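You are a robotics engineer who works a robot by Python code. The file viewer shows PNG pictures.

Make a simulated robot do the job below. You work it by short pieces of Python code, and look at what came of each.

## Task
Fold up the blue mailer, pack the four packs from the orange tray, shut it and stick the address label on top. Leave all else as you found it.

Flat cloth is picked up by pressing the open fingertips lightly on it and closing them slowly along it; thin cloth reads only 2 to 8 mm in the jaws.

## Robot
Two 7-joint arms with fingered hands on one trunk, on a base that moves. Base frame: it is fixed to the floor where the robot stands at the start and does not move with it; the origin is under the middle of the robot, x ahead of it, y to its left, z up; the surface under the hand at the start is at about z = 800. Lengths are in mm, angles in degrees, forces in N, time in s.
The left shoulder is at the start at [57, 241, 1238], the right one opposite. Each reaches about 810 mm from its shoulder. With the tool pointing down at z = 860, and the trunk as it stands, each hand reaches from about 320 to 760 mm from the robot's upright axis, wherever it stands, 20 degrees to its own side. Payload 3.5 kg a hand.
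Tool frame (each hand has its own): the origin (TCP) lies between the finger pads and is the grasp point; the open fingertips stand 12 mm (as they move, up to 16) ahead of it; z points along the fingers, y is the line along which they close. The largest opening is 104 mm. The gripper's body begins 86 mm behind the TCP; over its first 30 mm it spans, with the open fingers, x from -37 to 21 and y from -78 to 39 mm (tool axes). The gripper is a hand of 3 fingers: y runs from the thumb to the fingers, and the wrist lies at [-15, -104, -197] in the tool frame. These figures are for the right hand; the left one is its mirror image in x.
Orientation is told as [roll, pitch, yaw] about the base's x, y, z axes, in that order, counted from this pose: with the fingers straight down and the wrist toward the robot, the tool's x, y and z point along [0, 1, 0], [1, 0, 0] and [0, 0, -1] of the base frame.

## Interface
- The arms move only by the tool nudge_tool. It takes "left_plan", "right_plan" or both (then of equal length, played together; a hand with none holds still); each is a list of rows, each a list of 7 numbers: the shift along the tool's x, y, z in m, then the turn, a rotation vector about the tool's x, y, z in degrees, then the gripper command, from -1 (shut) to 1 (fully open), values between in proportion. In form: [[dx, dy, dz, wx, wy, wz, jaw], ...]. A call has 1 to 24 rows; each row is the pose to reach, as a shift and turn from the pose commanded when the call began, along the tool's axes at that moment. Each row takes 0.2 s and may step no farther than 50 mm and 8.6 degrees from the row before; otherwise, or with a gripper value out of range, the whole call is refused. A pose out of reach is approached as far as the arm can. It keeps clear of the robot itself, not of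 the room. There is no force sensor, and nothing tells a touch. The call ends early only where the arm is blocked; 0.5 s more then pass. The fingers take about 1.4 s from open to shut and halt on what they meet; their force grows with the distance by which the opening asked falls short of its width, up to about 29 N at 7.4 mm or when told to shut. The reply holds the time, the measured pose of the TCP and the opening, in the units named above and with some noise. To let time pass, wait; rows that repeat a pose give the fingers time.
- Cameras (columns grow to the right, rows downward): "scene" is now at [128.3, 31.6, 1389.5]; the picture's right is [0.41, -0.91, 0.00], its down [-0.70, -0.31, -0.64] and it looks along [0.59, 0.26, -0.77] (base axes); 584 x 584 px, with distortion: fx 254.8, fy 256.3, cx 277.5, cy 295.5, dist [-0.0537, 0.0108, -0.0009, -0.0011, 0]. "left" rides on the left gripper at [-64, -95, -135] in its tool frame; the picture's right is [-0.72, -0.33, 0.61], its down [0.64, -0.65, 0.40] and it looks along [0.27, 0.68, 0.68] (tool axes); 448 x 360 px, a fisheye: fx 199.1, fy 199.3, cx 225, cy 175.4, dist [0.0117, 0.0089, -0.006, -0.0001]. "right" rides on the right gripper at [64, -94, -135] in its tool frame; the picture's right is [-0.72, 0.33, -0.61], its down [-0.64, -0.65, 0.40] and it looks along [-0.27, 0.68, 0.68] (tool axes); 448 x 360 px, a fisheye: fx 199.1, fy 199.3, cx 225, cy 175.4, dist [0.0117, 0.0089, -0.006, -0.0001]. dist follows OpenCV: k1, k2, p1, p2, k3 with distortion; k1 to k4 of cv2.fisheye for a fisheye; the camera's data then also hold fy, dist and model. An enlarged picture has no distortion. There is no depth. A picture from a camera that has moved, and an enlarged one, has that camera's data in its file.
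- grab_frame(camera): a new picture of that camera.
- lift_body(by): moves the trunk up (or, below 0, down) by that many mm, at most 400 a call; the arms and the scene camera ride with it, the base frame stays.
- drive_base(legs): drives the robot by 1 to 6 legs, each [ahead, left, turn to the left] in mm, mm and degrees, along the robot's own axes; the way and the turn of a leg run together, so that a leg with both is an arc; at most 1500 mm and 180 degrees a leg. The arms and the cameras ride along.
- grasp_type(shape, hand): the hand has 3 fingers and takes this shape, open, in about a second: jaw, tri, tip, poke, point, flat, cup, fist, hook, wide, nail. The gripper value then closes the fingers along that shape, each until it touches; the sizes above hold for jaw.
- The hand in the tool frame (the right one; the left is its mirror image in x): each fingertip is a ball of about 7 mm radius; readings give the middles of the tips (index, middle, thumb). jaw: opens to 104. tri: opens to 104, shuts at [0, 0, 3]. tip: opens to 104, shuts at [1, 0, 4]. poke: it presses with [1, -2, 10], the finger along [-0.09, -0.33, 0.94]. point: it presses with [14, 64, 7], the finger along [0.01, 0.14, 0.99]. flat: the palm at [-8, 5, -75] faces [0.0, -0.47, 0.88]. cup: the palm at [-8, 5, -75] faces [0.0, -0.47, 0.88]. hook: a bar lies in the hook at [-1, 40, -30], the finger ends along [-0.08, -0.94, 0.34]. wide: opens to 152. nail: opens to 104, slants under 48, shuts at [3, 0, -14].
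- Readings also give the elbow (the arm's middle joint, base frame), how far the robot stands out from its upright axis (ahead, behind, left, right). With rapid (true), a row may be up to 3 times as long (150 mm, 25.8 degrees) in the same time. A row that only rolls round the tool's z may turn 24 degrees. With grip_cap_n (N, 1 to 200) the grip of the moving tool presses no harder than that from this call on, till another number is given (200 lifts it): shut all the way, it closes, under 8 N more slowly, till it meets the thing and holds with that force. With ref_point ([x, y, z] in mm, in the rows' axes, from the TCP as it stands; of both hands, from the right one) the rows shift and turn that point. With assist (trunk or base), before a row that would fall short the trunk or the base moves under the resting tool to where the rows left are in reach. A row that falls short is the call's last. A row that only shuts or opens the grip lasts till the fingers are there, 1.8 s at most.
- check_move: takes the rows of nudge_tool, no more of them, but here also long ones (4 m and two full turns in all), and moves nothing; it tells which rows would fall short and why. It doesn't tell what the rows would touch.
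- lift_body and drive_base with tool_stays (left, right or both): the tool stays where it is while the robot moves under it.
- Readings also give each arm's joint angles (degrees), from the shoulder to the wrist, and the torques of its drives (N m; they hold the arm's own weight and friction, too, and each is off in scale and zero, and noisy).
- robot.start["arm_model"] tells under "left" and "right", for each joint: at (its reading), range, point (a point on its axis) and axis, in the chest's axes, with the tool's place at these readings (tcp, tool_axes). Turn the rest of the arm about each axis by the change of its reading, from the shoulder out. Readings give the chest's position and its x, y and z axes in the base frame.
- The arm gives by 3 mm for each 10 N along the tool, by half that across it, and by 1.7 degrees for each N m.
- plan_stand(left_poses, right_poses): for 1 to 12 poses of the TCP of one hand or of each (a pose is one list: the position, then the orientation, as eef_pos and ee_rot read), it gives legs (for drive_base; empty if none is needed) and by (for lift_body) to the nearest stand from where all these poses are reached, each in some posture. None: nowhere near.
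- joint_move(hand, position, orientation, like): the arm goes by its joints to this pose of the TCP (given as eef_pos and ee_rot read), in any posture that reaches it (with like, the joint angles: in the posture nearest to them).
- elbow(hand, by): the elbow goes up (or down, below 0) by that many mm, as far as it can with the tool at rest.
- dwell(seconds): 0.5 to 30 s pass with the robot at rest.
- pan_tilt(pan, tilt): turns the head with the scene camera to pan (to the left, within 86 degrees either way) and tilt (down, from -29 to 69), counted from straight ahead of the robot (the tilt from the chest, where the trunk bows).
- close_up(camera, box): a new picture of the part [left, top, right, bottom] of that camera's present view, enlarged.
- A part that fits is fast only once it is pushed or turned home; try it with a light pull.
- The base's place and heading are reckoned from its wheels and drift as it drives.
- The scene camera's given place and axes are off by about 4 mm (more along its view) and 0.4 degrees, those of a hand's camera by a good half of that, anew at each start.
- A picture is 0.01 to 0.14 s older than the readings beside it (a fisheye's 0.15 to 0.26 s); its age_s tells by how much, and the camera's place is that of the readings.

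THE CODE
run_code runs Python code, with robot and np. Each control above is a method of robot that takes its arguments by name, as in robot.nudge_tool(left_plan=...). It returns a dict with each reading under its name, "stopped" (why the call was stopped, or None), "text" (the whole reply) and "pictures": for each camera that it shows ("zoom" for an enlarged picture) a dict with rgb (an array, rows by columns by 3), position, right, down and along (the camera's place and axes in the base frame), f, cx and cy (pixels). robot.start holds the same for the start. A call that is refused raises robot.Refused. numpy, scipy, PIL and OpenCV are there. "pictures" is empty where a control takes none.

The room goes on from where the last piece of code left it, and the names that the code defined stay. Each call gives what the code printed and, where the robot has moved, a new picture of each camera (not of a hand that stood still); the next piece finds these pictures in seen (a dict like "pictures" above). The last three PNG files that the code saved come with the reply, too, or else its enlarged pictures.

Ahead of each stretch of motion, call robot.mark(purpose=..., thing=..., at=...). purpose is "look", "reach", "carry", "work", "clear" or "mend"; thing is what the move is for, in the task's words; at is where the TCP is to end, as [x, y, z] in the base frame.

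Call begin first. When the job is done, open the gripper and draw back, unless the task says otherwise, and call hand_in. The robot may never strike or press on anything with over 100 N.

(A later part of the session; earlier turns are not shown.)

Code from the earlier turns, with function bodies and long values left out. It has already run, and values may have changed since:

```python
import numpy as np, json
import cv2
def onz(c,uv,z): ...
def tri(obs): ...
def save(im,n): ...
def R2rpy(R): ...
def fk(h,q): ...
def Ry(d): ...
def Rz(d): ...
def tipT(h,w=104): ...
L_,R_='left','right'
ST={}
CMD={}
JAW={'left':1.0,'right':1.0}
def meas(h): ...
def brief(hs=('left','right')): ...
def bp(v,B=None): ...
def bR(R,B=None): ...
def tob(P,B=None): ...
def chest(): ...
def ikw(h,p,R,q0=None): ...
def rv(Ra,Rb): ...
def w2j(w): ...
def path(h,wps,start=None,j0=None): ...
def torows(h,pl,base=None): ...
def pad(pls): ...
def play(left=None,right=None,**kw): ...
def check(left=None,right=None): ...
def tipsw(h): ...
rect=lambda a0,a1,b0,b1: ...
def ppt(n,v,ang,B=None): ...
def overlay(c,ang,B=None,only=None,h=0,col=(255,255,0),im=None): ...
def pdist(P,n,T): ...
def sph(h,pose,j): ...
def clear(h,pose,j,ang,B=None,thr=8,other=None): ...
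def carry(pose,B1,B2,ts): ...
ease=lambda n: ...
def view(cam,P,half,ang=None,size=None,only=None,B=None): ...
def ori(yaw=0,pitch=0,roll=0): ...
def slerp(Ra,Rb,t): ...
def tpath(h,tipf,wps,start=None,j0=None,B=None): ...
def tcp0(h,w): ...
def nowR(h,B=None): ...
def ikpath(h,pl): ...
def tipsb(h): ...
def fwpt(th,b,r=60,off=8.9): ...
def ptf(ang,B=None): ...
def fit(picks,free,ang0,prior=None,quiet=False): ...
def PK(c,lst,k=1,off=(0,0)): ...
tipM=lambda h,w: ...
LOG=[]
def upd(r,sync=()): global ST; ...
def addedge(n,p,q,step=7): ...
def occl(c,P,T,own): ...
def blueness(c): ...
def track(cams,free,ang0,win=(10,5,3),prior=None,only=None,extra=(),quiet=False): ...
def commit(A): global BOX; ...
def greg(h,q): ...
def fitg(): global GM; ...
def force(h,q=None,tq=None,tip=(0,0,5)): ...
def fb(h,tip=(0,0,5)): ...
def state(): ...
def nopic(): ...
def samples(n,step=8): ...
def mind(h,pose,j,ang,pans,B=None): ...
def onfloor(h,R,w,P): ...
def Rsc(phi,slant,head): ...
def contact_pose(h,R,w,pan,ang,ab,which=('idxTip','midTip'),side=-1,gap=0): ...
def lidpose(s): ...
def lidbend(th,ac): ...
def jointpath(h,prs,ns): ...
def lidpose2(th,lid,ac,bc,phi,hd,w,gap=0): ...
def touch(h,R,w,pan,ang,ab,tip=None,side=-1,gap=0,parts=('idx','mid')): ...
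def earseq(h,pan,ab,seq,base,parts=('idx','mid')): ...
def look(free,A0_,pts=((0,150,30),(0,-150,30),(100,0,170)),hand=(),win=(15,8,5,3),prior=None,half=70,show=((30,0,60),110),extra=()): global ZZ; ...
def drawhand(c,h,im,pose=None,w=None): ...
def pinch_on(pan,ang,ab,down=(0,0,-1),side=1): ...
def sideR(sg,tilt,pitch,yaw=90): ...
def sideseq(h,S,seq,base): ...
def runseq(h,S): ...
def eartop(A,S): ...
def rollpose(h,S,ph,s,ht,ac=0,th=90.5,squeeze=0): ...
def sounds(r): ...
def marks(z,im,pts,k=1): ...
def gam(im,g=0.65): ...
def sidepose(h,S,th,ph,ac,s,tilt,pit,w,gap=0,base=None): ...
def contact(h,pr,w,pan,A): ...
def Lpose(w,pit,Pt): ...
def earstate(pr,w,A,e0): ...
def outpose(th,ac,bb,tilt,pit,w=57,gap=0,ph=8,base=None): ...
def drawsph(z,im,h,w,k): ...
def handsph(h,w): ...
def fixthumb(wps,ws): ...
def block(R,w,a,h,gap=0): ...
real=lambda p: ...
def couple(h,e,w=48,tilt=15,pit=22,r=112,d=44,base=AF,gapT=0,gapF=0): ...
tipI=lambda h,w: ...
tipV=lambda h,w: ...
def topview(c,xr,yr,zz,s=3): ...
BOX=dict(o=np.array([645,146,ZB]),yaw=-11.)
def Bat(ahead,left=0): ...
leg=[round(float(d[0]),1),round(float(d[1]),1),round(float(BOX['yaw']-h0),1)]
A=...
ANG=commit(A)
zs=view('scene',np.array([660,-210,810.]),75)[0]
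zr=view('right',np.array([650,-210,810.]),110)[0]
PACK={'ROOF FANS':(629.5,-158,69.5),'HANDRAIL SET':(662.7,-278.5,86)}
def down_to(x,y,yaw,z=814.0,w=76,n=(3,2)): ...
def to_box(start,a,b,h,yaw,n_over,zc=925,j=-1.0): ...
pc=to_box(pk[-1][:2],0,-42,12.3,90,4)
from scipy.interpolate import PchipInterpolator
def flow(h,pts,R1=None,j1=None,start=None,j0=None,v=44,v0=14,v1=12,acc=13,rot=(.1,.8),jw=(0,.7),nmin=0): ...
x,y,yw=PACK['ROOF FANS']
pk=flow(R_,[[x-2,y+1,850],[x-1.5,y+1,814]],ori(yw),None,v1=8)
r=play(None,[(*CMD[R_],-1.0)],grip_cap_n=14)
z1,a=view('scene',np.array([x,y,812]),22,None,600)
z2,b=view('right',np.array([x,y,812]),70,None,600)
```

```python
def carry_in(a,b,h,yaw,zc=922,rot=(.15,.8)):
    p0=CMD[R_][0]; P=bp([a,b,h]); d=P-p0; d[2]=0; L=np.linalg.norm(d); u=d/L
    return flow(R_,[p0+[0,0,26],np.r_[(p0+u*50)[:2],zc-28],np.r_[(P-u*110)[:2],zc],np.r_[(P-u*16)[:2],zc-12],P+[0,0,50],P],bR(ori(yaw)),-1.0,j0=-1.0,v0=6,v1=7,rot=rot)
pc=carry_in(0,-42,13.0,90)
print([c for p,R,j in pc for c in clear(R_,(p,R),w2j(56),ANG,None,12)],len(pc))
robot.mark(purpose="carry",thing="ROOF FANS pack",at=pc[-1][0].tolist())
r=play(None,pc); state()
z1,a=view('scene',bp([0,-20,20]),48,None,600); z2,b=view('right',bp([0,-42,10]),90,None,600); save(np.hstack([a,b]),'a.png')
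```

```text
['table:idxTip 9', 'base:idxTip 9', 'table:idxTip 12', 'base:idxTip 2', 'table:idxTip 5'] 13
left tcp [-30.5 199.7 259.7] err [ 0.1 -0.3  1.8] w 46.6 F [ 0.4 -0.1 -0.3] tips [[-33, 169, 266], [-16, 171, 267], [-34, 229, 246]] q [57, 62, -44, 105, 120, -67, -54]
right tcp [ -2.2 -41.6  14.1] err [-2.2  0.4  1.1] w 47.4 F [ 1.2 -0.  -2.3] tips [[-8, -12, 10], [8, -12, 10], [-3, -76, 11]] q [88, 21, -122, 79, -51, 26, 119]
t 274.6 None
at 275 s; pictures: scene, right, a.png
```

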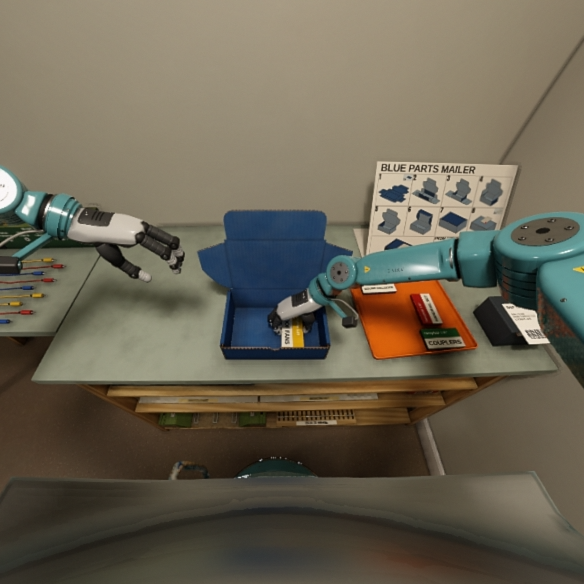

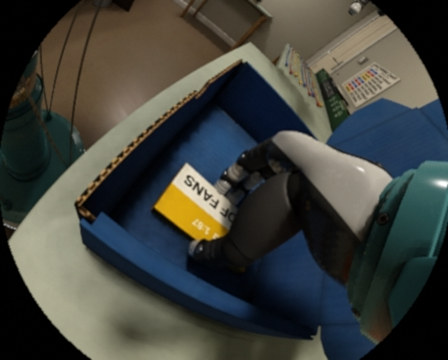

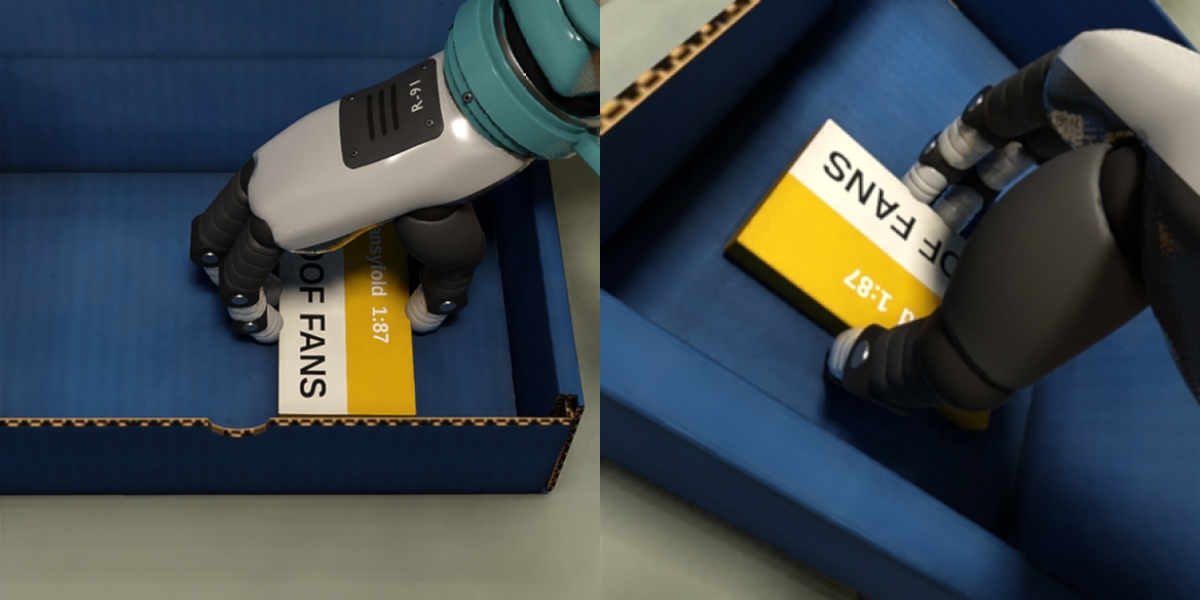

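```python
zp,a=view('scene',np.array([570,-455,860.]),42,None,None); ZP1=zp
save(cv2.resize(a,(1168,1168),interpolation=cv2.INTER_CUBIC),'a.png')
print(ST['right_elbow'])
```

```text
[480.9, -168.9, 1177.7]
at 275 s; pictures: a.png
```

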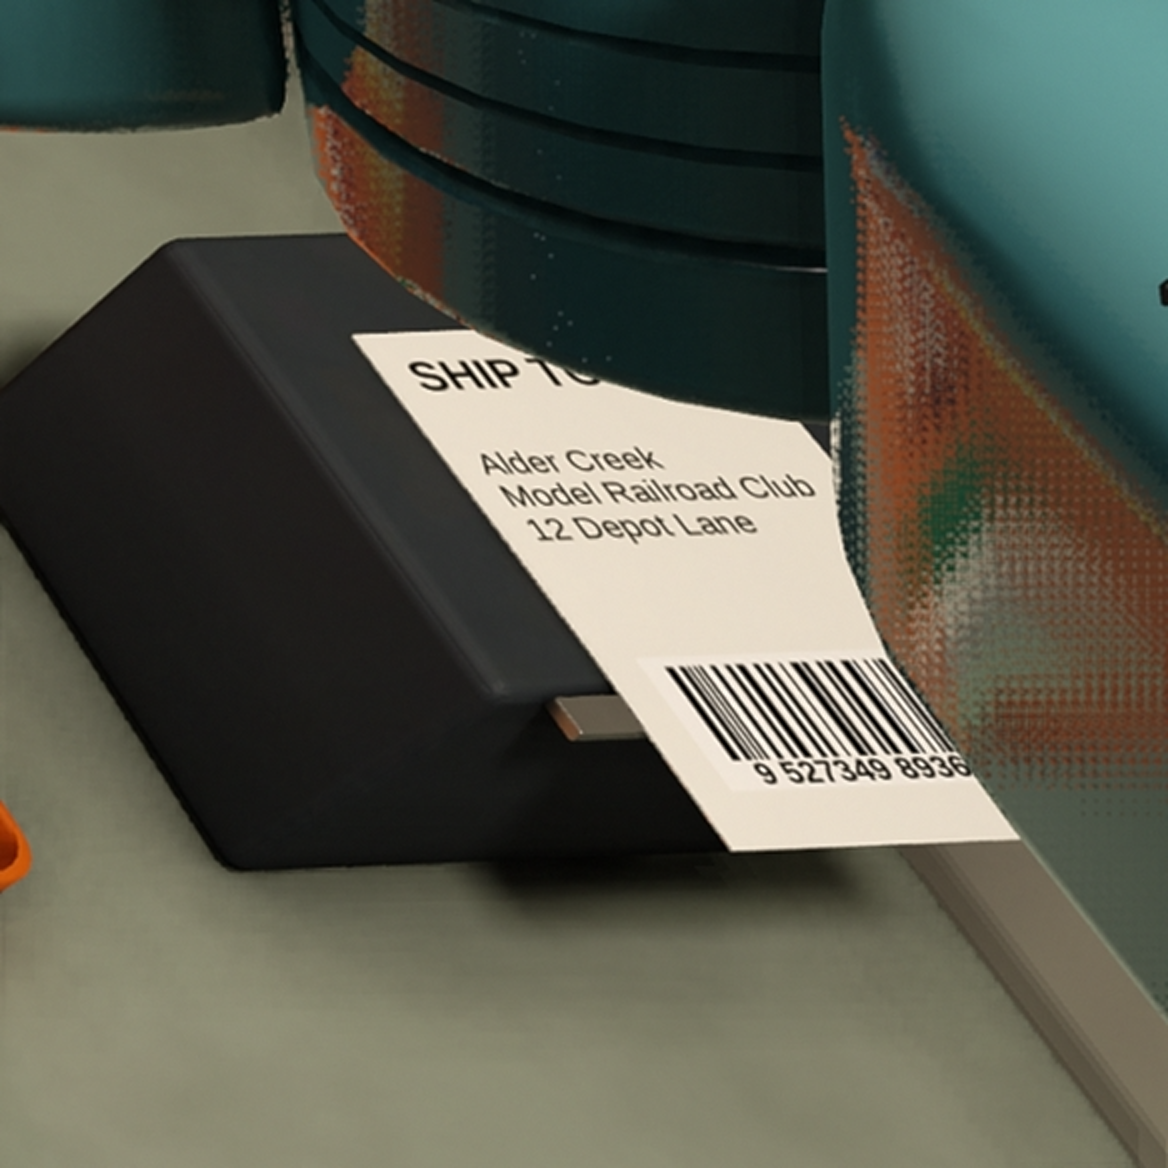

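```python
b0=onz(zp,np.array([[230,868]])/2.,800)[0]; print(b0.round())
for zz in range(850,905,5):
    print(zz,onz(zp,np.array([[497,697],[172,242],[730,850],[354,335]])/2.,zz)[:,:2].round().tolist())
nopic()
```

```text
[ 538. -415.  800.]
850 [[548.0, -439.0], [659.0, -445.0], [513.0, -460.0], [632.0, -468.0]]
855 [[546.0, -433.0], [656.0, -439.0], [511.0, -455.0], [629.0, -462.0]]
860 [[543.0, -427.0], [653.0, -433.0], [509.0, -449.0], [626.0, -456.0]]
865 [[541.0, -422.0], [649.0, -428.0], [507.0, -443.0], [623.0, -450.0]]
870 [[539.0, -416.0], [646.0, -422.0], [505.0, -437.0], [620.0, -444.0]]
875 [[537.0, -410.0], [643.0, -416.0], [503.0, -431.0], [617.0, -438.0]]
880 [[534.0, -405.0], [639.0, -410.0], [502.0, -425.0], [614.0, -432.0]]
885 [[532.0, -399.0], [636.0, -404.0], [500.0, -419.0], [611.0, -426.0]]
890 [[530.0, -393.0], [633.0, -399.0], [498.0, -413.0], [608.0, -420.0]]
895 [[527.0, -387.0], [629.0, -393.0], [496.0, -407.0], [605.0, -414.0]]
900 [[525.0, -382.0], [626.0, -387.0], [494.0, -401.0], [602.0, -408.0]]
at 275 s; pictures: n.png
```

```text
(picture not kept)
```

```python
def leave_to(x,y,yaw,w,zend=815.0,zc=925,w0=66,rot=(.3,.85),j1=None):
    p0,Ra=CMD[R_]; op=[(p0,Ra,w2j(w0))]; P=np.array([x,y,zend]); d=P-p0; d[2]=0; u=d/np.linalg.norm(d)
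    return op+flow(R_,[np.r_[p0[:2],max(p0[2]+50,870)],np.r_[(p0+u*22)[:2],zc-14],np.r_[(p0+u*120)[:2],zc],np.r_[(P-u*40)[:2],zc-34],P+[0,0,32],P],ori(yaw),w2j(w) if j1 is None else j1,start=(p0,Ra),j0=w2j(w0),v0=12,v1=8,rot=rot,jw=(.35,.5))
x,y,yw=PACK['HANDRAIL SET']; pk=leave_to(x,y-1,yw,76,815.5)
print([c for p,R,j in pk for c in clear(R_,(p,R),j,ANG,None,10)],len(pk))
robot.mark(purpose="reach",thing="HANDRAIL SET pack",at=pk[-1][0].tolist())
r=play(None,pk); print([t.round(1) for t in tipsw(R_)],fb(R_)); brief((R_,))
zs=view('scene',np.array([660,-210,810.]),75)[0]; zr=view('right',np.array([640,-250,810.]),130)[0]
save(np.hstack([topview(zs,(490,840),(-390,-50),813.5,2.),topview(zr,(490,840),(-390,-50),813.5,2.)]),'b.png')
```

```text
['base:idxTip 2', 'table:idxTip 5', 'table:idxTip 5'] 16
[array([ 655. , -222.2,  861.9]), array([ 672.6, -223.8,  860.9]), array([ 654.6, -313.7,  863. ])] [ 0.7 -0.4  0.9]
right pos [ 658.2 -267.8  865. ] rot [0.2, 0.1, 85.8] w 76.1 err [-4.5 11.7 49.5] [-0.1  0.2 -0.2] q [78, 32, -108, 9, -32, 89, 58]
t 279.7 stopped None
at 280 s; pictures: scene, right, b.png
```

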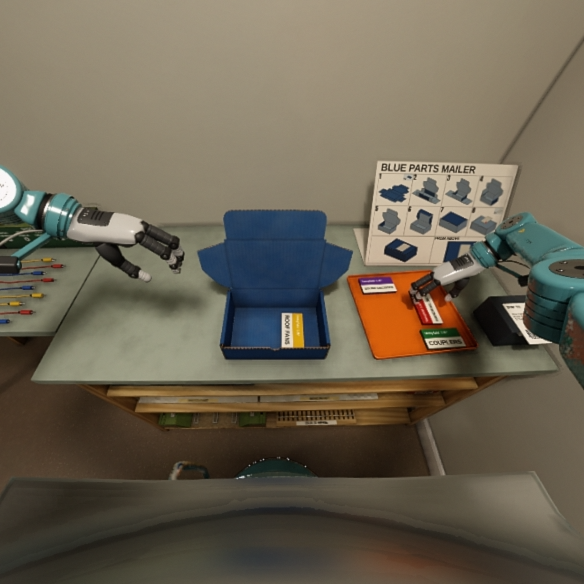

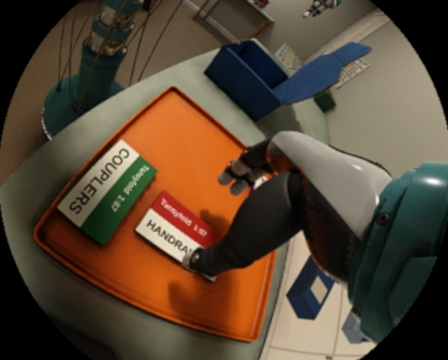

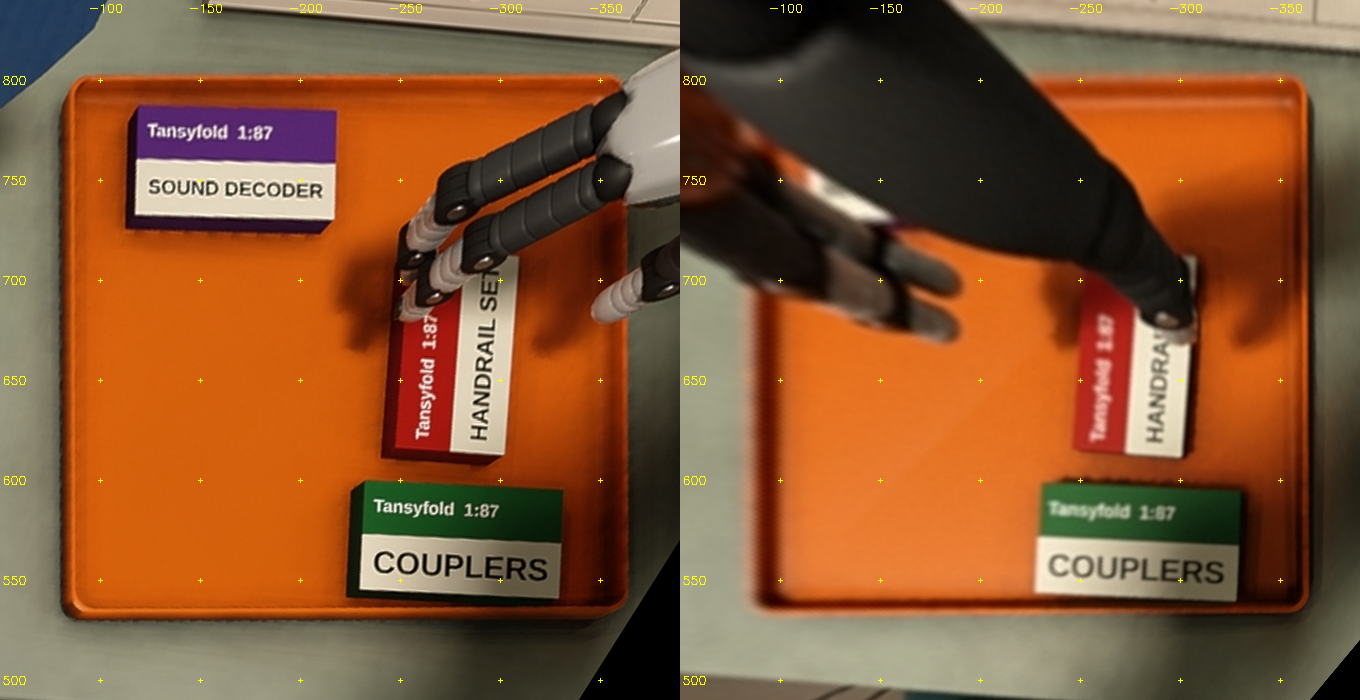

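```python
print(r['text'][:700]); CMD[R_]=meas(R_)
PACK['SOUND DECODER']=(758.5,-168,-1.3); PACK['COUPLERS']=(570,-280.5,87.5)
poses=[[x,y,815,0,0,yw] for x,y,yw in list(PACK.values())[1:]]+[[*bp([0,40,13]).tolist(),0,0,BOX['yaw']+90],[*bp([0,0,35]).tolist(),0,0,BOX['yaw']]]
print(robot.plan_stand(right_poses=poses)['text'])
print(robot.check_move(right_plan=torows(R_,[(np.array([662.7,-279.5,815.]),ori(86),w2j(76))]))['text'])
for l in LOG[:60:4]: print(l['t'],l['chest position'],l['robot x, y, heading'],l['chest axes'][2],l['trunk travel left (down, up)'])
nopic()
```

```text
t: 279.7
left_eef_pos: [625.1, 348.7, 1062.3]
left_ee_rot: [0.0, -20.1, -89.3]
left_grip_width: 46.6
left_shape: jaw
left_fingertips: [[-5.9, 30.9, 4.1], [11.5, 30.5, 3.6], [-0.1, -32.5, 3.2]]
left_joint angles: [56.9, 61.6, -44.0, 104.7, 119.8, -67.2, -54.0]
left_joint torques: [8.7, 4.71, 6.1, 1.1, 0.69, 0.43, 0.05]
left_elbow: [407.5, 664.7, 1152.0]
right_eef_pos: [658.2, -267.8, 865.0]
right_ee_rot: [0.2, 0.1, 85.8]
right_grip_width: 76.1
right_shape: jaw
right_fingertips: [[6.5, 45.3, 3.0], [-11.2, 44.9, 4.0], [0.2, -46.0, 2.1]]
right_joint angles: [77.8, 32.1, -108.3, 9.0, -31.7, 89.1, 58.2]
right_joint torques: [15.16, 1.67, 0.72, -2.88, 0.5, 0.36, -0.05]
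right_elbow: [449.9, -218.7, 
legs: [[75.0, -75.0, 0.0]]
by: -100.0
right hand would fall short: row 1 (row 1: the arm is stretched; short by 48.0 mm and 0.0 degrees; the last pose is in reach with the trunk moved by -150.0 mm; with assist the robot looks for a place from which the rows are in reach)
right fingertips at the last pose, as now bent (base frame): [[660.0, -235.0, 812.0], [677.0, -236.0, 812.0], [660.0, -326.0, 813.0]]
34.1 [149.5, 279.9, 1240.5] [111.2, 284.0, -4.1] [0.1017, -0.0068, 0.9948] [-334.0, 420.0]
46.5 [145.9, 278.5, 1240.1] [111.1, 284.0, -4.1] [0.1001, -0.0067, 0.995] [-334.0, 420.0]
54.9 [148.8, 278.6, 1239.9] [111.1, 284.0, -4.1] [0.1018, -0.0068, 0.9948] [-334.0, 420.0]
69.0 [146.0, 279.3, 1240.7] [111.1, 284.0, -4.1] [0.0995, -0.0069, 0.995] [-334.0, 420.0]
77.9 [147.3, 279.4, 1240.3] [111.1, 284.0, -4.1] [0.1, -0.0069, 0.995] [-334.0, 420.0]
91.2 [147.5, 279.7, 1240.3] [111.1, 284.0, -4.1] [0.1002, -0.0066, 0.9949] [-334.0, 420.0]
104.5 [148.3, 279.1, 1240.6] [111.1, 284.0, -4.1] [0.1016, -0.0068, 0.9948] [-334.0, 420.0]
120.2 [147.1, 280.0, 1239.6] [111.1, 284.0, -4.1] [0.0996, -0.0066, 0.995] [-334.0, 420.0]
129.5 [147.1, 279.5, 1239.1] [111.1, 284.0, -4.1] [0.1017, -0.0068, 0.9948] [-334.0, 420.0]
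138.5 [148.3, 278.8, 1240.0] [111.1, 284.0, -4.1] [0.1012, -0.0068, 0.9948] [-334.0, 420.0]
148.4 [148.6, 279.0, 1239.1] [111.1, 284.0, -4.1] [0.1018, -0.0068, 0.9948] [-334.0, 420.0]
154.5 [148.2, 278.5, 1239.9] [111.1, 284.0, -4.1] [0.1018, -0.0068, 0.9948] [-334.0, 420.0]
162.8 [147.1, 279.8, 1239.5] [111.1, 284.0, -4.1] [0.1007, -0.0068, 0.9949] [-334.0, 420.0]
179.1 [145.8, 280.0, 1242.9] [111.1, 284.0, -4.1] [0.0983, -0.0066, 0.9951] [-334.0, 420.0]
194.1 [148.8, 280.0, 1238.7] [111.1, 283.9, -4.1] [0.1017, -0.0067, 0.9948] [-334.0, 420.0]
at 280 s; pictures: scene, n.png
```

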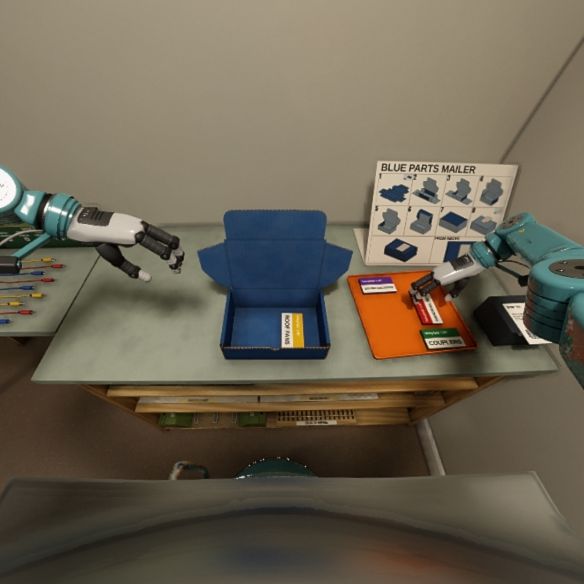

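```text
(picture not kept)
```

```python
print(clear(L_,(CMD[L_][0]+Rz(-4.7)@[10,-110,0],CMD[L_][1]),JAW[L_],ANG,None,60))
robot.mark(purpose="reach",thing="HANDRAIL SET pack",at=[662.7,-278.5,815])
r=upd(robot.drive_base(legs=[[10,-110,0]],tool_stays='right'),('left','right')); print(r['stopped'],ST['robot x, y, heading']); brief()
A=look(['da','db','dyaw','front','back','lid'],{**ANG,'back':84.3,'lid':0.3,'front':84.5},pts=((0,100,30),(0,-100,30),(80,0,190)),hand=[('left',(0,0,60),90)],show=((0,0,60),110),win=(15,8,4,3),prior={'front':1,'back':1}); ANG=commit(A)
zs=view('scene',np.array([660,-210,810.]),85)[0]; zr=view('right',np.array([640,-250,810.]),130)[0]
save(np.hstack([topview(zs,(490,840),(-390,-50),813.5,2.),topview(zr,(490,840),(-390,-50),813.5,2.)]),'b.png')
```

```text
[]
None [170.3, 181.7, -4.9]
left pos [ 624.3  344.9 1060.6] rot [0.0, -20.1, -89.3] w 46.6 err [0. 0. 0.] [0. 0. 0.] q [57, 62, -44, 105, 120, -67, -54]
right pos [ 659.2 -268.1  864.3] rot [0.1, 0.2, 85.8] w 76.1 err [0. 0. 0.] [0. 0. 0.] q [77, 29, -108, 3, -32, 92, 57]
t 281.6 stopped None
{'da': '0.5±0.3', 'db': '0.0±0.2', 'dyaw': '0.1±0.1', 'front': '85.4±0.3', 'back': '83.9±0.4', 'lid': '0.6±0.5'} [(56, 0.5), (53, 0.35), (79, 0.18), (66, 0.87)]
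BOX [636.4 146.9 802.7] -5.53 edge a -129.4
at 282 s; pictures: scene, a.png, b.png
```

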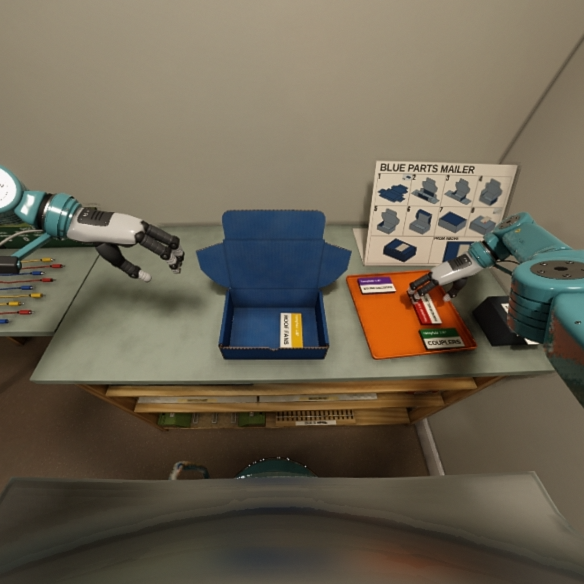

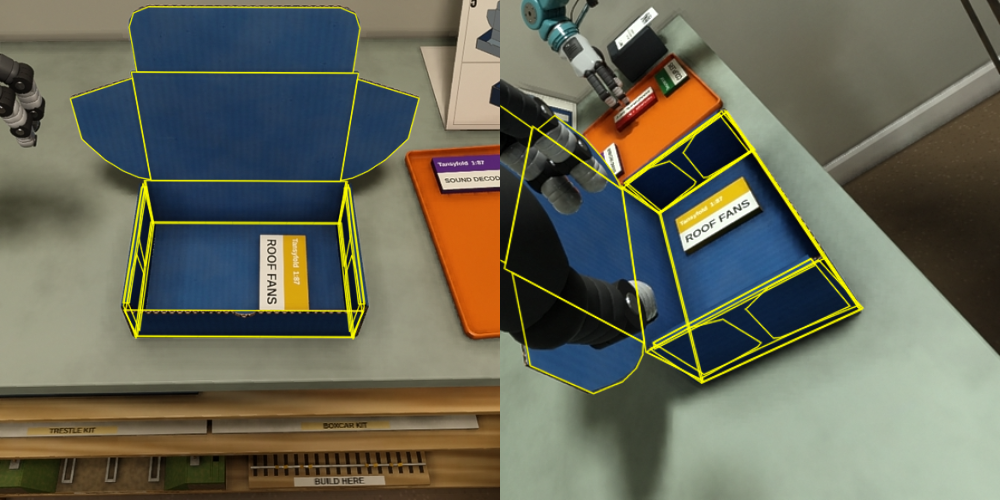

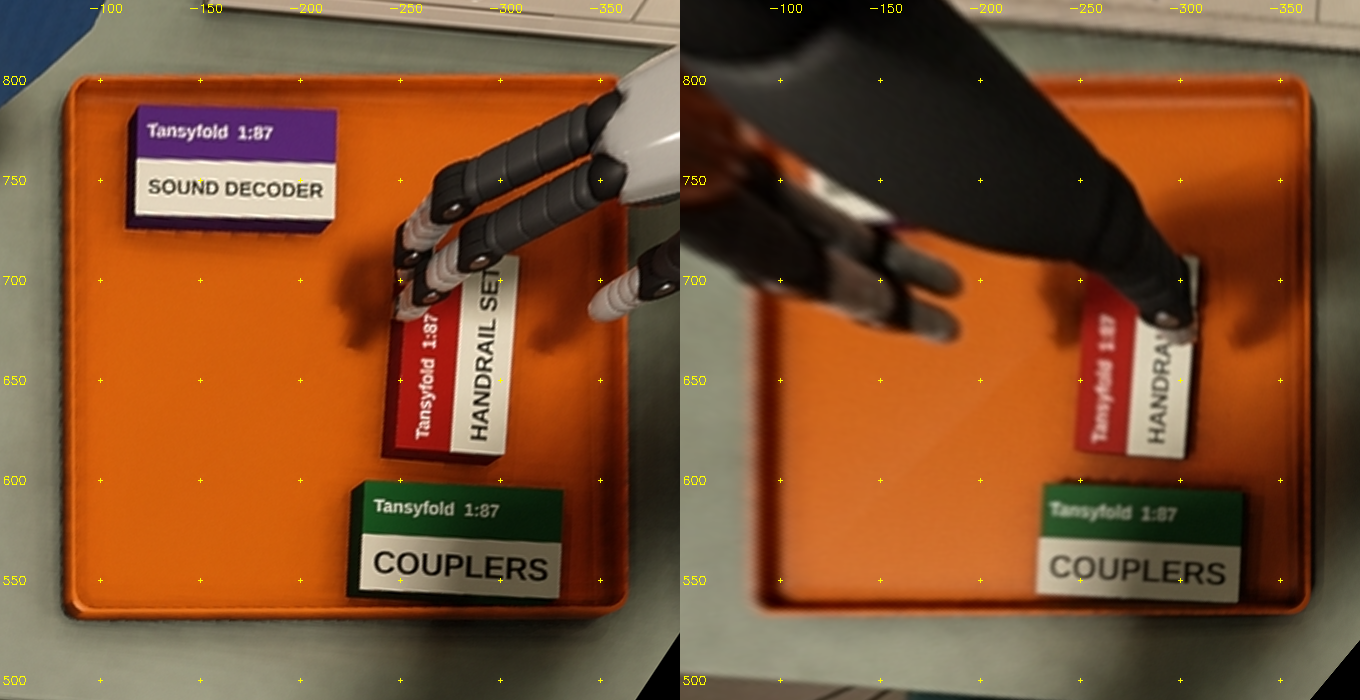

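```python
print([l for l in r['text'].split('\n') if 'short' in l or 'keep' in l or 'stop' in l][:3])
pl=flow(R_,[[655,-215,880],[655,-170,890]],None,None)
r=play(None,pl); brief((R_,))
r=upd(robot.drive_base(legs=[[10,-107,0]]),('left','right')); print(r['stopped'],ST['robot x, y, heading']); brief()
A=look(['da','db','dyaw','front','back','lid'],{**ANG,'back':84.3,'lid':0.3,'front':84.5},pts=((0,100,30),(0,-100,30),(80,0,190)),hand=[('left',(0,0,60),90)],show=((0,0,60),110),win=(15,8,4,3),prior={'front':1,'back':1}); ANG=commit(A)
zs=view('scene',np.array([660,-210,810.]),85)[0]; zr=view('right',np.array([640,-250,810.]),130)[0]
save(np.hstack([topview(zs,(490,840),(-390,-50),813.5,2.),topview(zr,(490,840),(-390,-50),813.5,2.)]),'b.png')
```

```text
['cut short: leg 1']
right pos [ 659.  -265.3  865. ] rot [0.1, 0.2, 85.8] w 76.1 err [  4.  -95.3 -25. ] [0. 0. 0.] q [77, 28, -108, 2, -32, 92, 57]
t 282.2 stopped None
None [169.3, 76.6, -5.1]
left pos [ 625.4  238.  1061.5] rot [0.0, -20.1, -89.4] w 46.6 err [0. 0. 0.] [0. 0. 0.] q [57, 62, -44, 105, 120, -67, -54]
right pos [ 659.9 -372.3  864.3] rot [0.1, 0.2, 85.7] w 76.1 err [0. 0. 0.] [0. 0. 0.] q [77, 28, -108, 1, -32, 92, 56]
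t 283.6 stopped None
{'da': '-3.0±0.3', 'db': '-2.5±0.2', 'dyaw': '0.1±0.1', 'front': '87.8±0.3', 'back': '81.1±0.4', 'lid': '3.2±0.5'} [(56, 0.49), (36, 0.4), (63, 0.25), (60, 0.68)]
BOX [633.2 144.7 802.7] -5.4 edge a -126.4
at 284 s; pictures: scene, right, left, a.png, b.png
```

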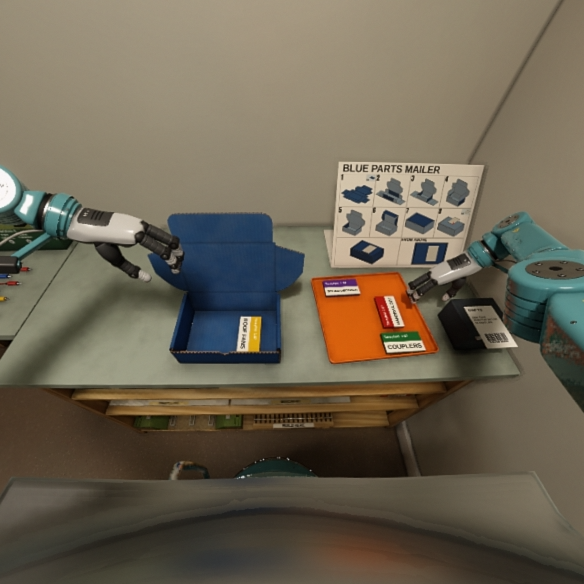

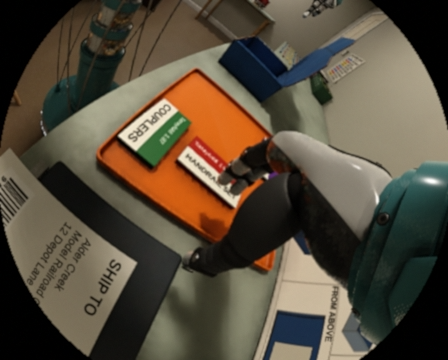

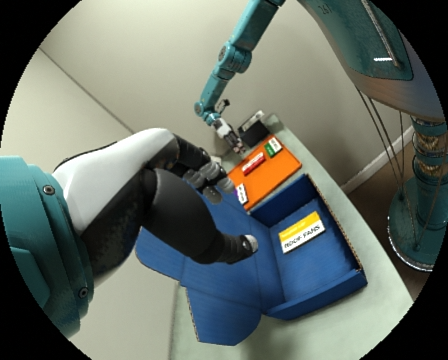

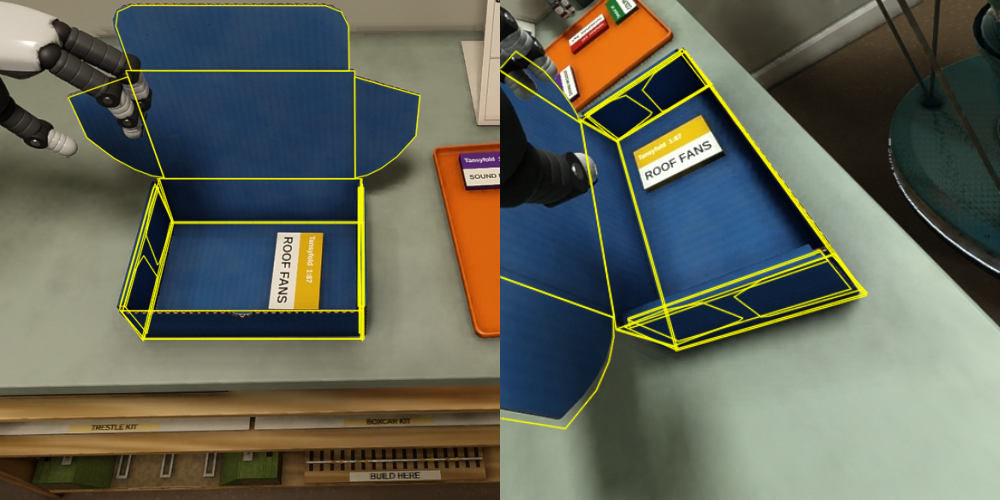

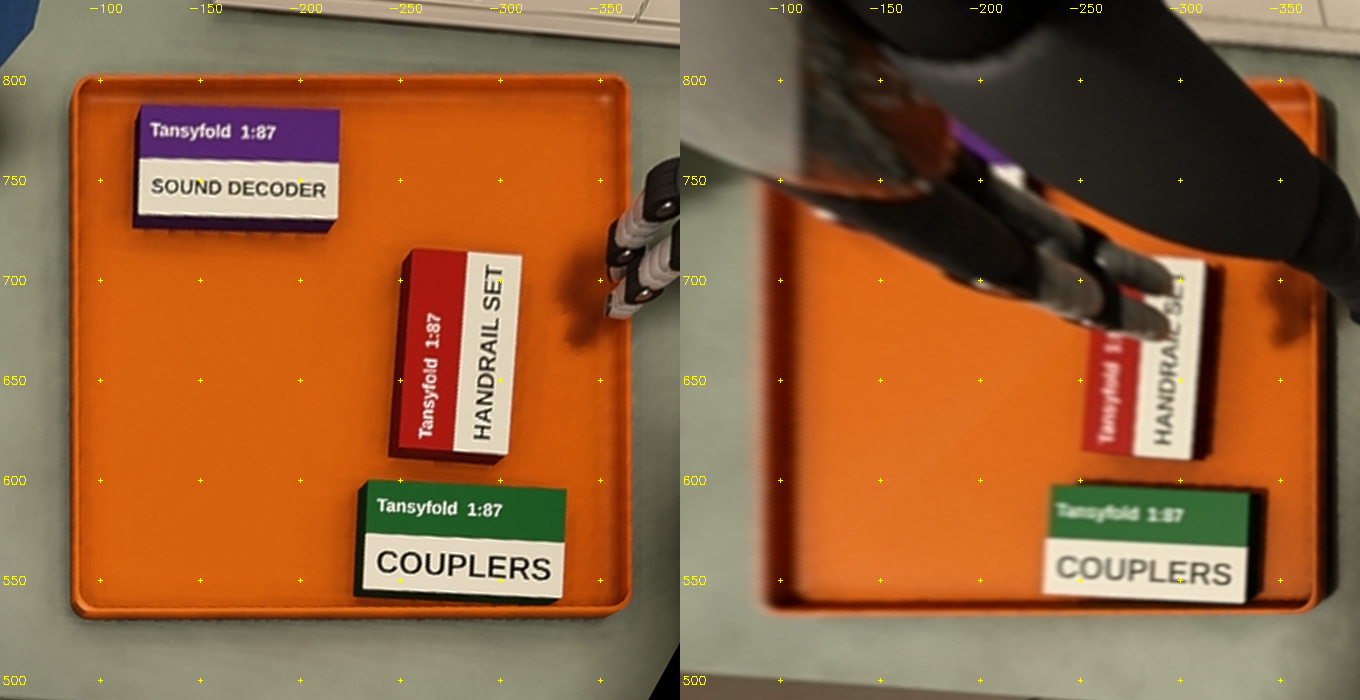

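```python
print([t.round(1) for t in tipsw(R_)],ST['right_joint angles'],fb(R_))
zp,a=view('scene',np.array([570,-455,860.]),48,None,None); zq,b=view('right',np.array([620,-440,865.]),85,None,584)
save(np.hstack([a,b]),'a.png'); ZP2=zp; ZP3=zq
for tgt in ([660,-350,872],[662,-283,880]):
    print(robot.check_move(right_plan=torows(R_,[(np.array(tgt,float),ori(86),JAW[R_])]))['text'].split('\n')[0])
q0=np.array(ST['right_joint angles']); Cp,CR=chest(); pt=np.array([662,-283,868.])
for seed in (q0+[0,0,0,35,0,-20,10],):
    q1,e,m=ikw(R_,pt,ori(86),seed); print(q1.round(),e,m)
    for t in np.linspace(0,1,9):
        p,R=fk(R_,q0+(q1-q0)*t)[:2]; p=Cp+CR@p; R=CR@R; print(p.round(),(p+R@tipT(R_,76)).round(),R2rpy(R).round())
```

```text
[array([ 656.8, -326.7,  861.2]), array([ 674.4, -328.4,  860.1]), array([ 656.2, -418.2,  862.4])] [76.6, 28.0, -107.9, 1.1, -31.5, 92.2, 56.5] [ 0.9 -0.4  1.6]
right hand would fall short: row 1 (row 1: joint 4 at its end (1 is at the shoulder); short by 22.0 mm and 0.0 degrees; another posture of the arm reaches the last pose; with assist the robot looks for a place from which the rows are in reach)
right hand would fall short: row 1 (row 1: joint 4 at its end (1 is at the shoulder); short by 89.0 mm and 0.0 degrees; another posture of the arm reaches the last pose; with assist the robot looks for a place from which the rows are in reach)
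[ 74.  46. -85.  57. -58.  70.  87.] 1.195776809293239e-06 44.637724100955154
[ 660. -375.  865.] [ 657. -420.  863.] [ 0.  0. 86.]
[ 655. -365.  853.] [ 652. -411.  851.] [ 3. -0. 85.]
[ 652. -355.  846.] [ 648. -400.  843.] [ 4. -1. 85.]
[ 650. -343.  841.] [ 646. -389.  839.] [ 5. -1. 85.]
[ 650. -332.  840.] [ 646. -377.  838.] [ 6. -1. 85.]
[ 651. -320.  842.] [ 648. -365.  840.] [ 5. -0. 86.]
[ 654. -307.  848.] [ 651. -353.  845.] [ 4. -0. 86.]
[ 658. -295.  856.] [ 654. -341.  854.] [ 2. -0. 86.]
[ 662. -283.  868.] [ 659. -328.  866.] [-0.  0. 86.]
at 284 s; pictures: scene, a.png
```

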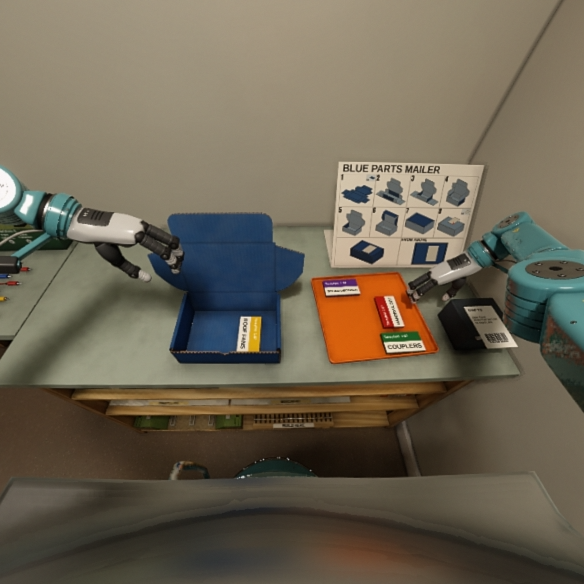

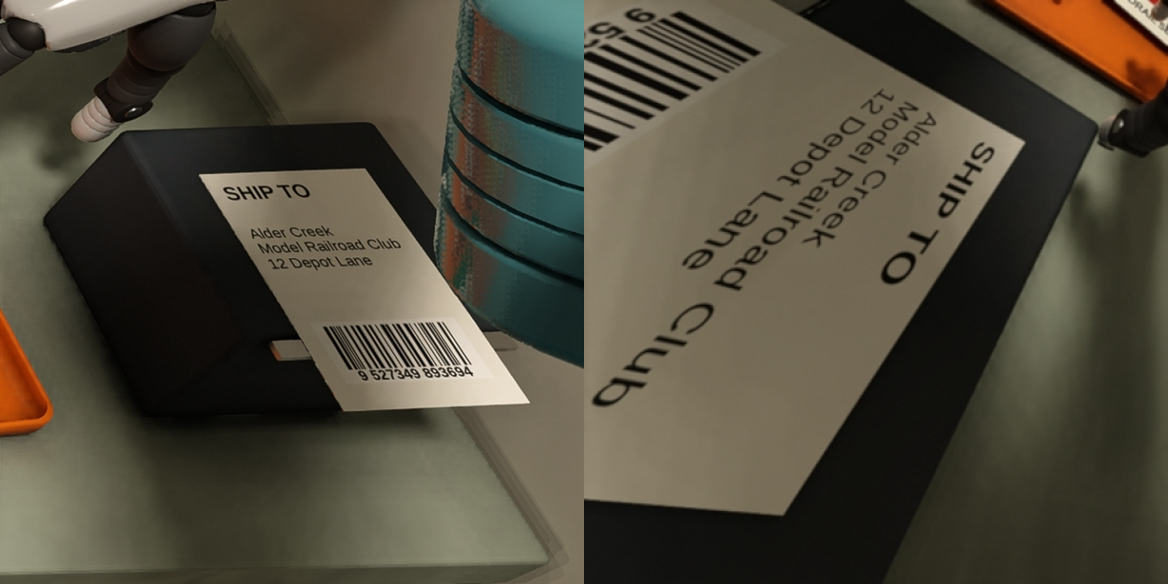

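```python
k=448/584
obs={'lab BL':((199,174),(1025-584,142)),'lab BR':((364,168),(784-584,516)),'prn BL':((118,131),(1096-584,122))}
for n,(u,v) in obs.items():
    P,res=tri([(ZP2,np.array(u,float)),(ZP3,np.array(v,float)*k)]); print(n,P.round(1),res)
print('foot',onz(ZP2,np.array([[147,415.]]),800).round(),'label front',onz(ZP2,np.array([[342,411.],[529,402.]]),872).round())
def prn(P): return np.linalg.norm(np.maximum(np.maximum(np.array([535,-530,790])-P,P-np.array([648,-420,871])),0),axis=1)
for pt in ([662,-283,900],[668,-283,925],[675,-290,940]):
  for dq in ([0,0,0,35,0,-20,10],[10,10,-5,40,0,-25,10]):
    q1,e,m=ikw(R_,np.array(pt,float),ori(86),q0+dq); o=[]
    for t in np.linspace(0,1,17):
        p,R=fk(R_,q0+(q1-q0)*t)[:2]; p=Cp+CR@p+(CMD[R_][0]-(Cp+CR@fk(R_,q0)[0])); R=CR@R; nm,P,rr=sph(R_,(p,R),JAW[R_]); o.append(((prn(P)-rr).min(),p[2]))
    print(pt,q1.round(),[round(x[0]) for x in o[:6]],round(min(x[1] for x in o)))
nopic()
```

```text
lab BL [ 617.3 -440.9  873.8] [1. 1.]
lab BR [ 613.5 -516.5  874.2] [1.1 1.1]
prn BL [ 644.3 -420.1  870.3] [2.3 2.3]
foot [[ 539. -416.  800.]] label front [[ 505. -435.  872.]
 [ 501. -512.  872.]]
[662, -283, 900] [ 78.  49. -86.  61. -58.  72.  91.] [1, 1, 2, 6, 11, 16] 852
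[662, -283, 900] [ 78.  49. -86.  61. -57.  72.  90.] [1, 1, 2, 6, 11, 16] 852
[668, -283, 925] [ 81.  49. -87.  61. -57.  74.  92.] [1, 2, 5, 8, 13, 18] 860
[668, -283, 925] [ 81.  49. -87.  61. -57.  74.  92.] [1, 2, 5, 8, 13, 18] 860
[675, -290, 940] [ 83.  48. -87.  59. -56.  76.  92.] [1, 2, 5, 9, 14, 20] 863
[675, -290, 940] [ 84.  48. -87.  59. -56.  76.  92.] [1, 2, 5, 9, 14, 20] 863
at 284 s; pictures: n.png
```

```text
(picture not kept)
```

```python
_play=play
def play(left=None,right=None,**kw):
    pls,n=pad({h:v for h,v in (('left',left),('right',right)) if v})
    idx=np.unique(np.round(np.linspace(0,n-1,min(n,24))).astype(int))
    t=robot.check_move(**{h+'_plan':torows(h,[pls[h][i] for i in idx]) for h in pls})['text']
    assert 'every row is in reach' in t, t
    r=_play(left,right,**kw)
    if 'short' in r['text'] or r['stopped']:
        upd(r,tuple(pls)); raise RuntimeError([l for l in r['text'].split('\n') if 'short' in l] or r['stopped'])
    return r
robot.mark(purpose="mend",thing="right arm, stretched out",at=[668,-283,925])
r=upd(robot.joint_move(hand='right',position=[668,-283,925],orientation=[0,0,86],like=[81,49,-87,61,-57,74,92]),('right',)); print(r['stopped']); brief((R_,))
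zs=view('scene',np.array([660,-210,810.]),85)[0]; zr=view('right',np.array([640,-250,810.]),130)[0]
save(np.hstack([topview(zs,(490,840),(-390,-50),813.5,2.),topview(zr,(490,840),(-390,-50),813.5,2.)]),'b.png')
```

```text
None
right pos [ 667.7 -283.8  924.4] rot [0.1, 0.2, 85.7] w 76.1 err [0. 0. 0.] [0. 0. 0.] q [81, 49, -86, 61, -58, 74, 93]
t 285.9 stopped None
at 286 s; pictures: scene, right, b.png
```

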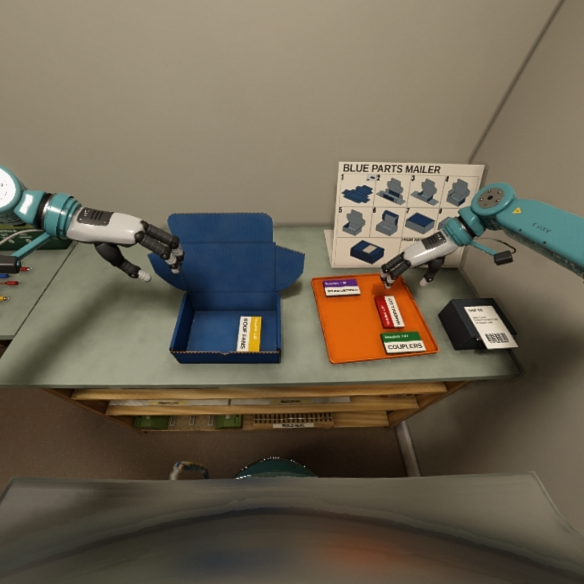

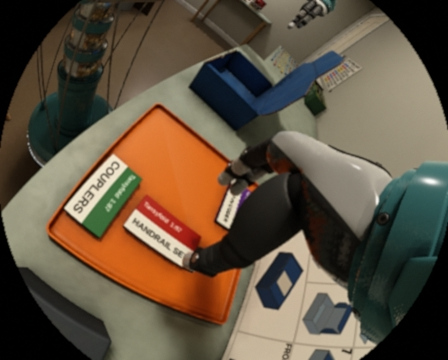

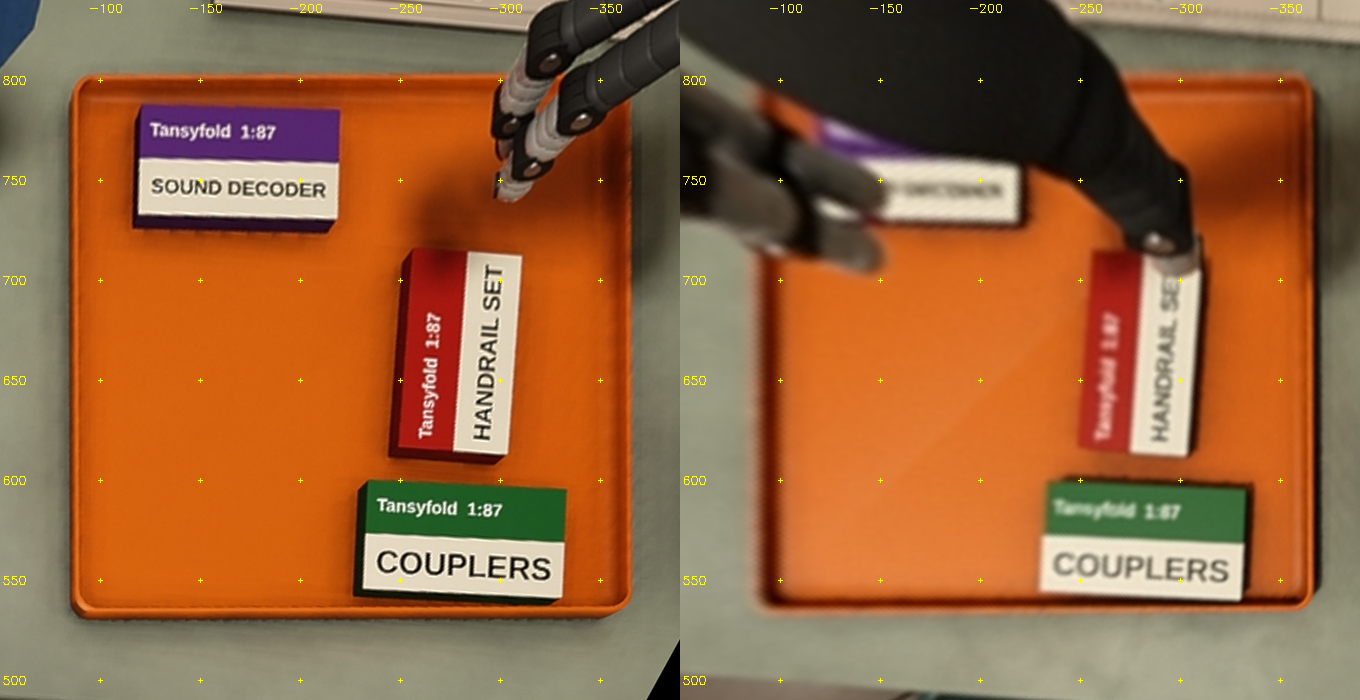

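```python
PACK.update({'HANDRAIL SET':(664,-280,86.2),'COUPLERS':(570.5,-282.3,87.5),'SOUND DECODER':(759,-169.6,-1.6)})
A=track([view('scene',bp(p),70)[0] for p in ((0,100,30),(0,-100,30),(80,0,190))],['da','db','dyaw','lid'],{**ANG,'front':84.5,'back':84.3,'lid':0.3}); ANG=commit(A)
x,y,yw=PACK['HANDRAIL SET']
pk=flow(R_,[[x,y,850],[x,y,815.3]],ori(yw),None,v1=8)
robot.mark(purpose="reach",thing="HANDRAIL SET pack",at=pk[-1][0].tolist())
r=play(None,pk); print([t.round(1) for t in tipsw(R_)],fb(R_))
r=play(None,[(*CMD[R_],-1.0)],grip_cap_n=14); brief((R_,)); print([t.round(1) for t in tipsw(R_)],fb(R_))
assert 44<ST['right_grip_width']<60
pc=carry_in(0,41,13.5,90)
print([c for p,R,j in pc for c in clear(R_,(p,R),w2j(56),ANG,None,12,(*CMD[L_],JAW[L_]))],len(pc))
check(None,pc)
z2,b=view('right',np.array([x,y,812]),70,None,600); save(b,'a.png')
```

```text
{'da': '4.4±0.2', 'db': '0.6±0.3', 'dyaw': '-0.1±0.1', 'lid': '0.3±0.1'} [(58, 0.68), (33, 0.36), (66, 0.19)]
BOX [637.6 144.8 802.7] -5.46 edge a -130.8
[array([ 660.6, -232.7,  813.4]), array([ 678.3, -234.2,  812.3]), array([ 661. , -324.2,  814.1])] [ 0.8  0.1 -1.2]
right pos [ 664.2 -278.5  816.5] rot [0.2, 0.0, 86.3] w 50.6 err [0.2 1.5 1.2] [0.  0.2 0.1] q [69, 40, -85, 45, -56, 69, 79]
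t 288.8 stopped None
[array([ 660.1, -247. ,  812. ]), array([ 676.8, -247.2,  813. ]), array([ 661.9, -313.6,  813.8])] [ 0.5  0.2 -0.7]
['table:idxTip 10', 'sL:idx 11', 'iL:mid 10', 'base:idxTip 10', 'iL:mid 10', 'base:idxTip 3', 'iL:mid 10', 'table:idxTip 6'] 18
right steps [41.2  0.1] 18
every row is in reach
right fingertips at the last pose, as now bent (base frame): [[636.0, 218.0, 814.0], [653.0, 218.0, 814.0], [636.0, 152.0, 815.0]]
at 289 s; pictures: scene, right, a.png
```

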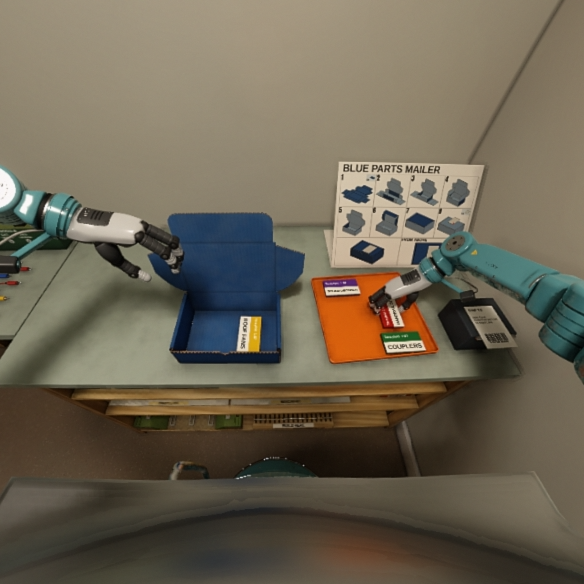

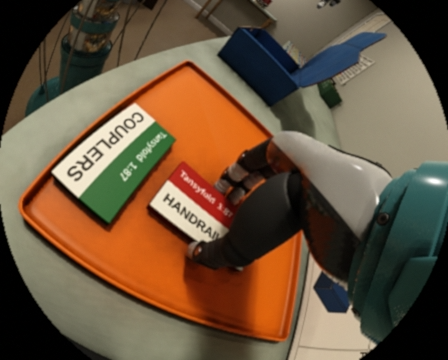

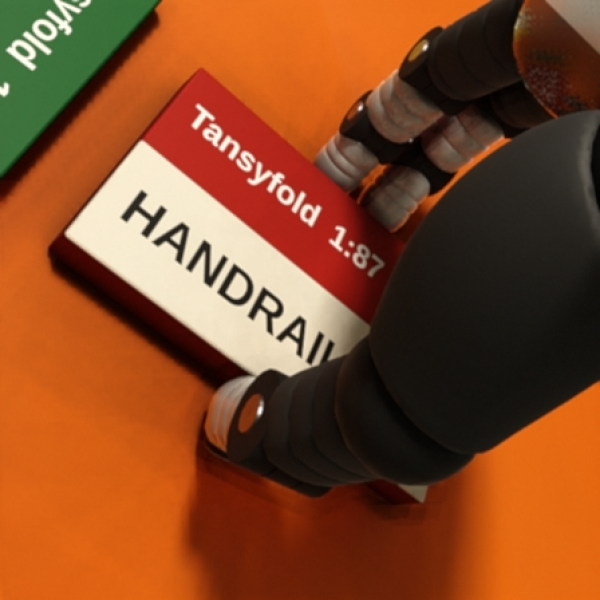

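```python
pc=carry_in(0,39,13.2,90)
robot.mark(purpose="carry",thing="HANDRAIL SET pack",at=pc[-1][0].tolist())
r=play(None,pc); state()
z1,a=view('scene',bp([0,0,20]),48,None,600); z2,b=view('left',bp([0,0,10]),50,None,600); save(np.hstack([a,b]),'a.png')
```

```text
left tcp [-21.2  92.  258.6] err [-0.1  0.4 -0.2] w 46.6 F [ 0.4 -0.  -0.1] tips [[-24, 61, 265], [-7, 63, 266], [-24, 121, 244]] q [57, 62, -44, 105, 120, -67, -54]
right tcp [-3.2 40.7 16.7] err [-3.2  1.7  3.5] w 47.2 F [ 0.8  0.6 -1. ] tips [[-9, 70, 12], [7, 71, 13], [-3, 6, 14]] q [71, -7, -96, 52, -84, 41, 139]
t 292.8 None
at 293 s; pictures: scene, right, a.png
```

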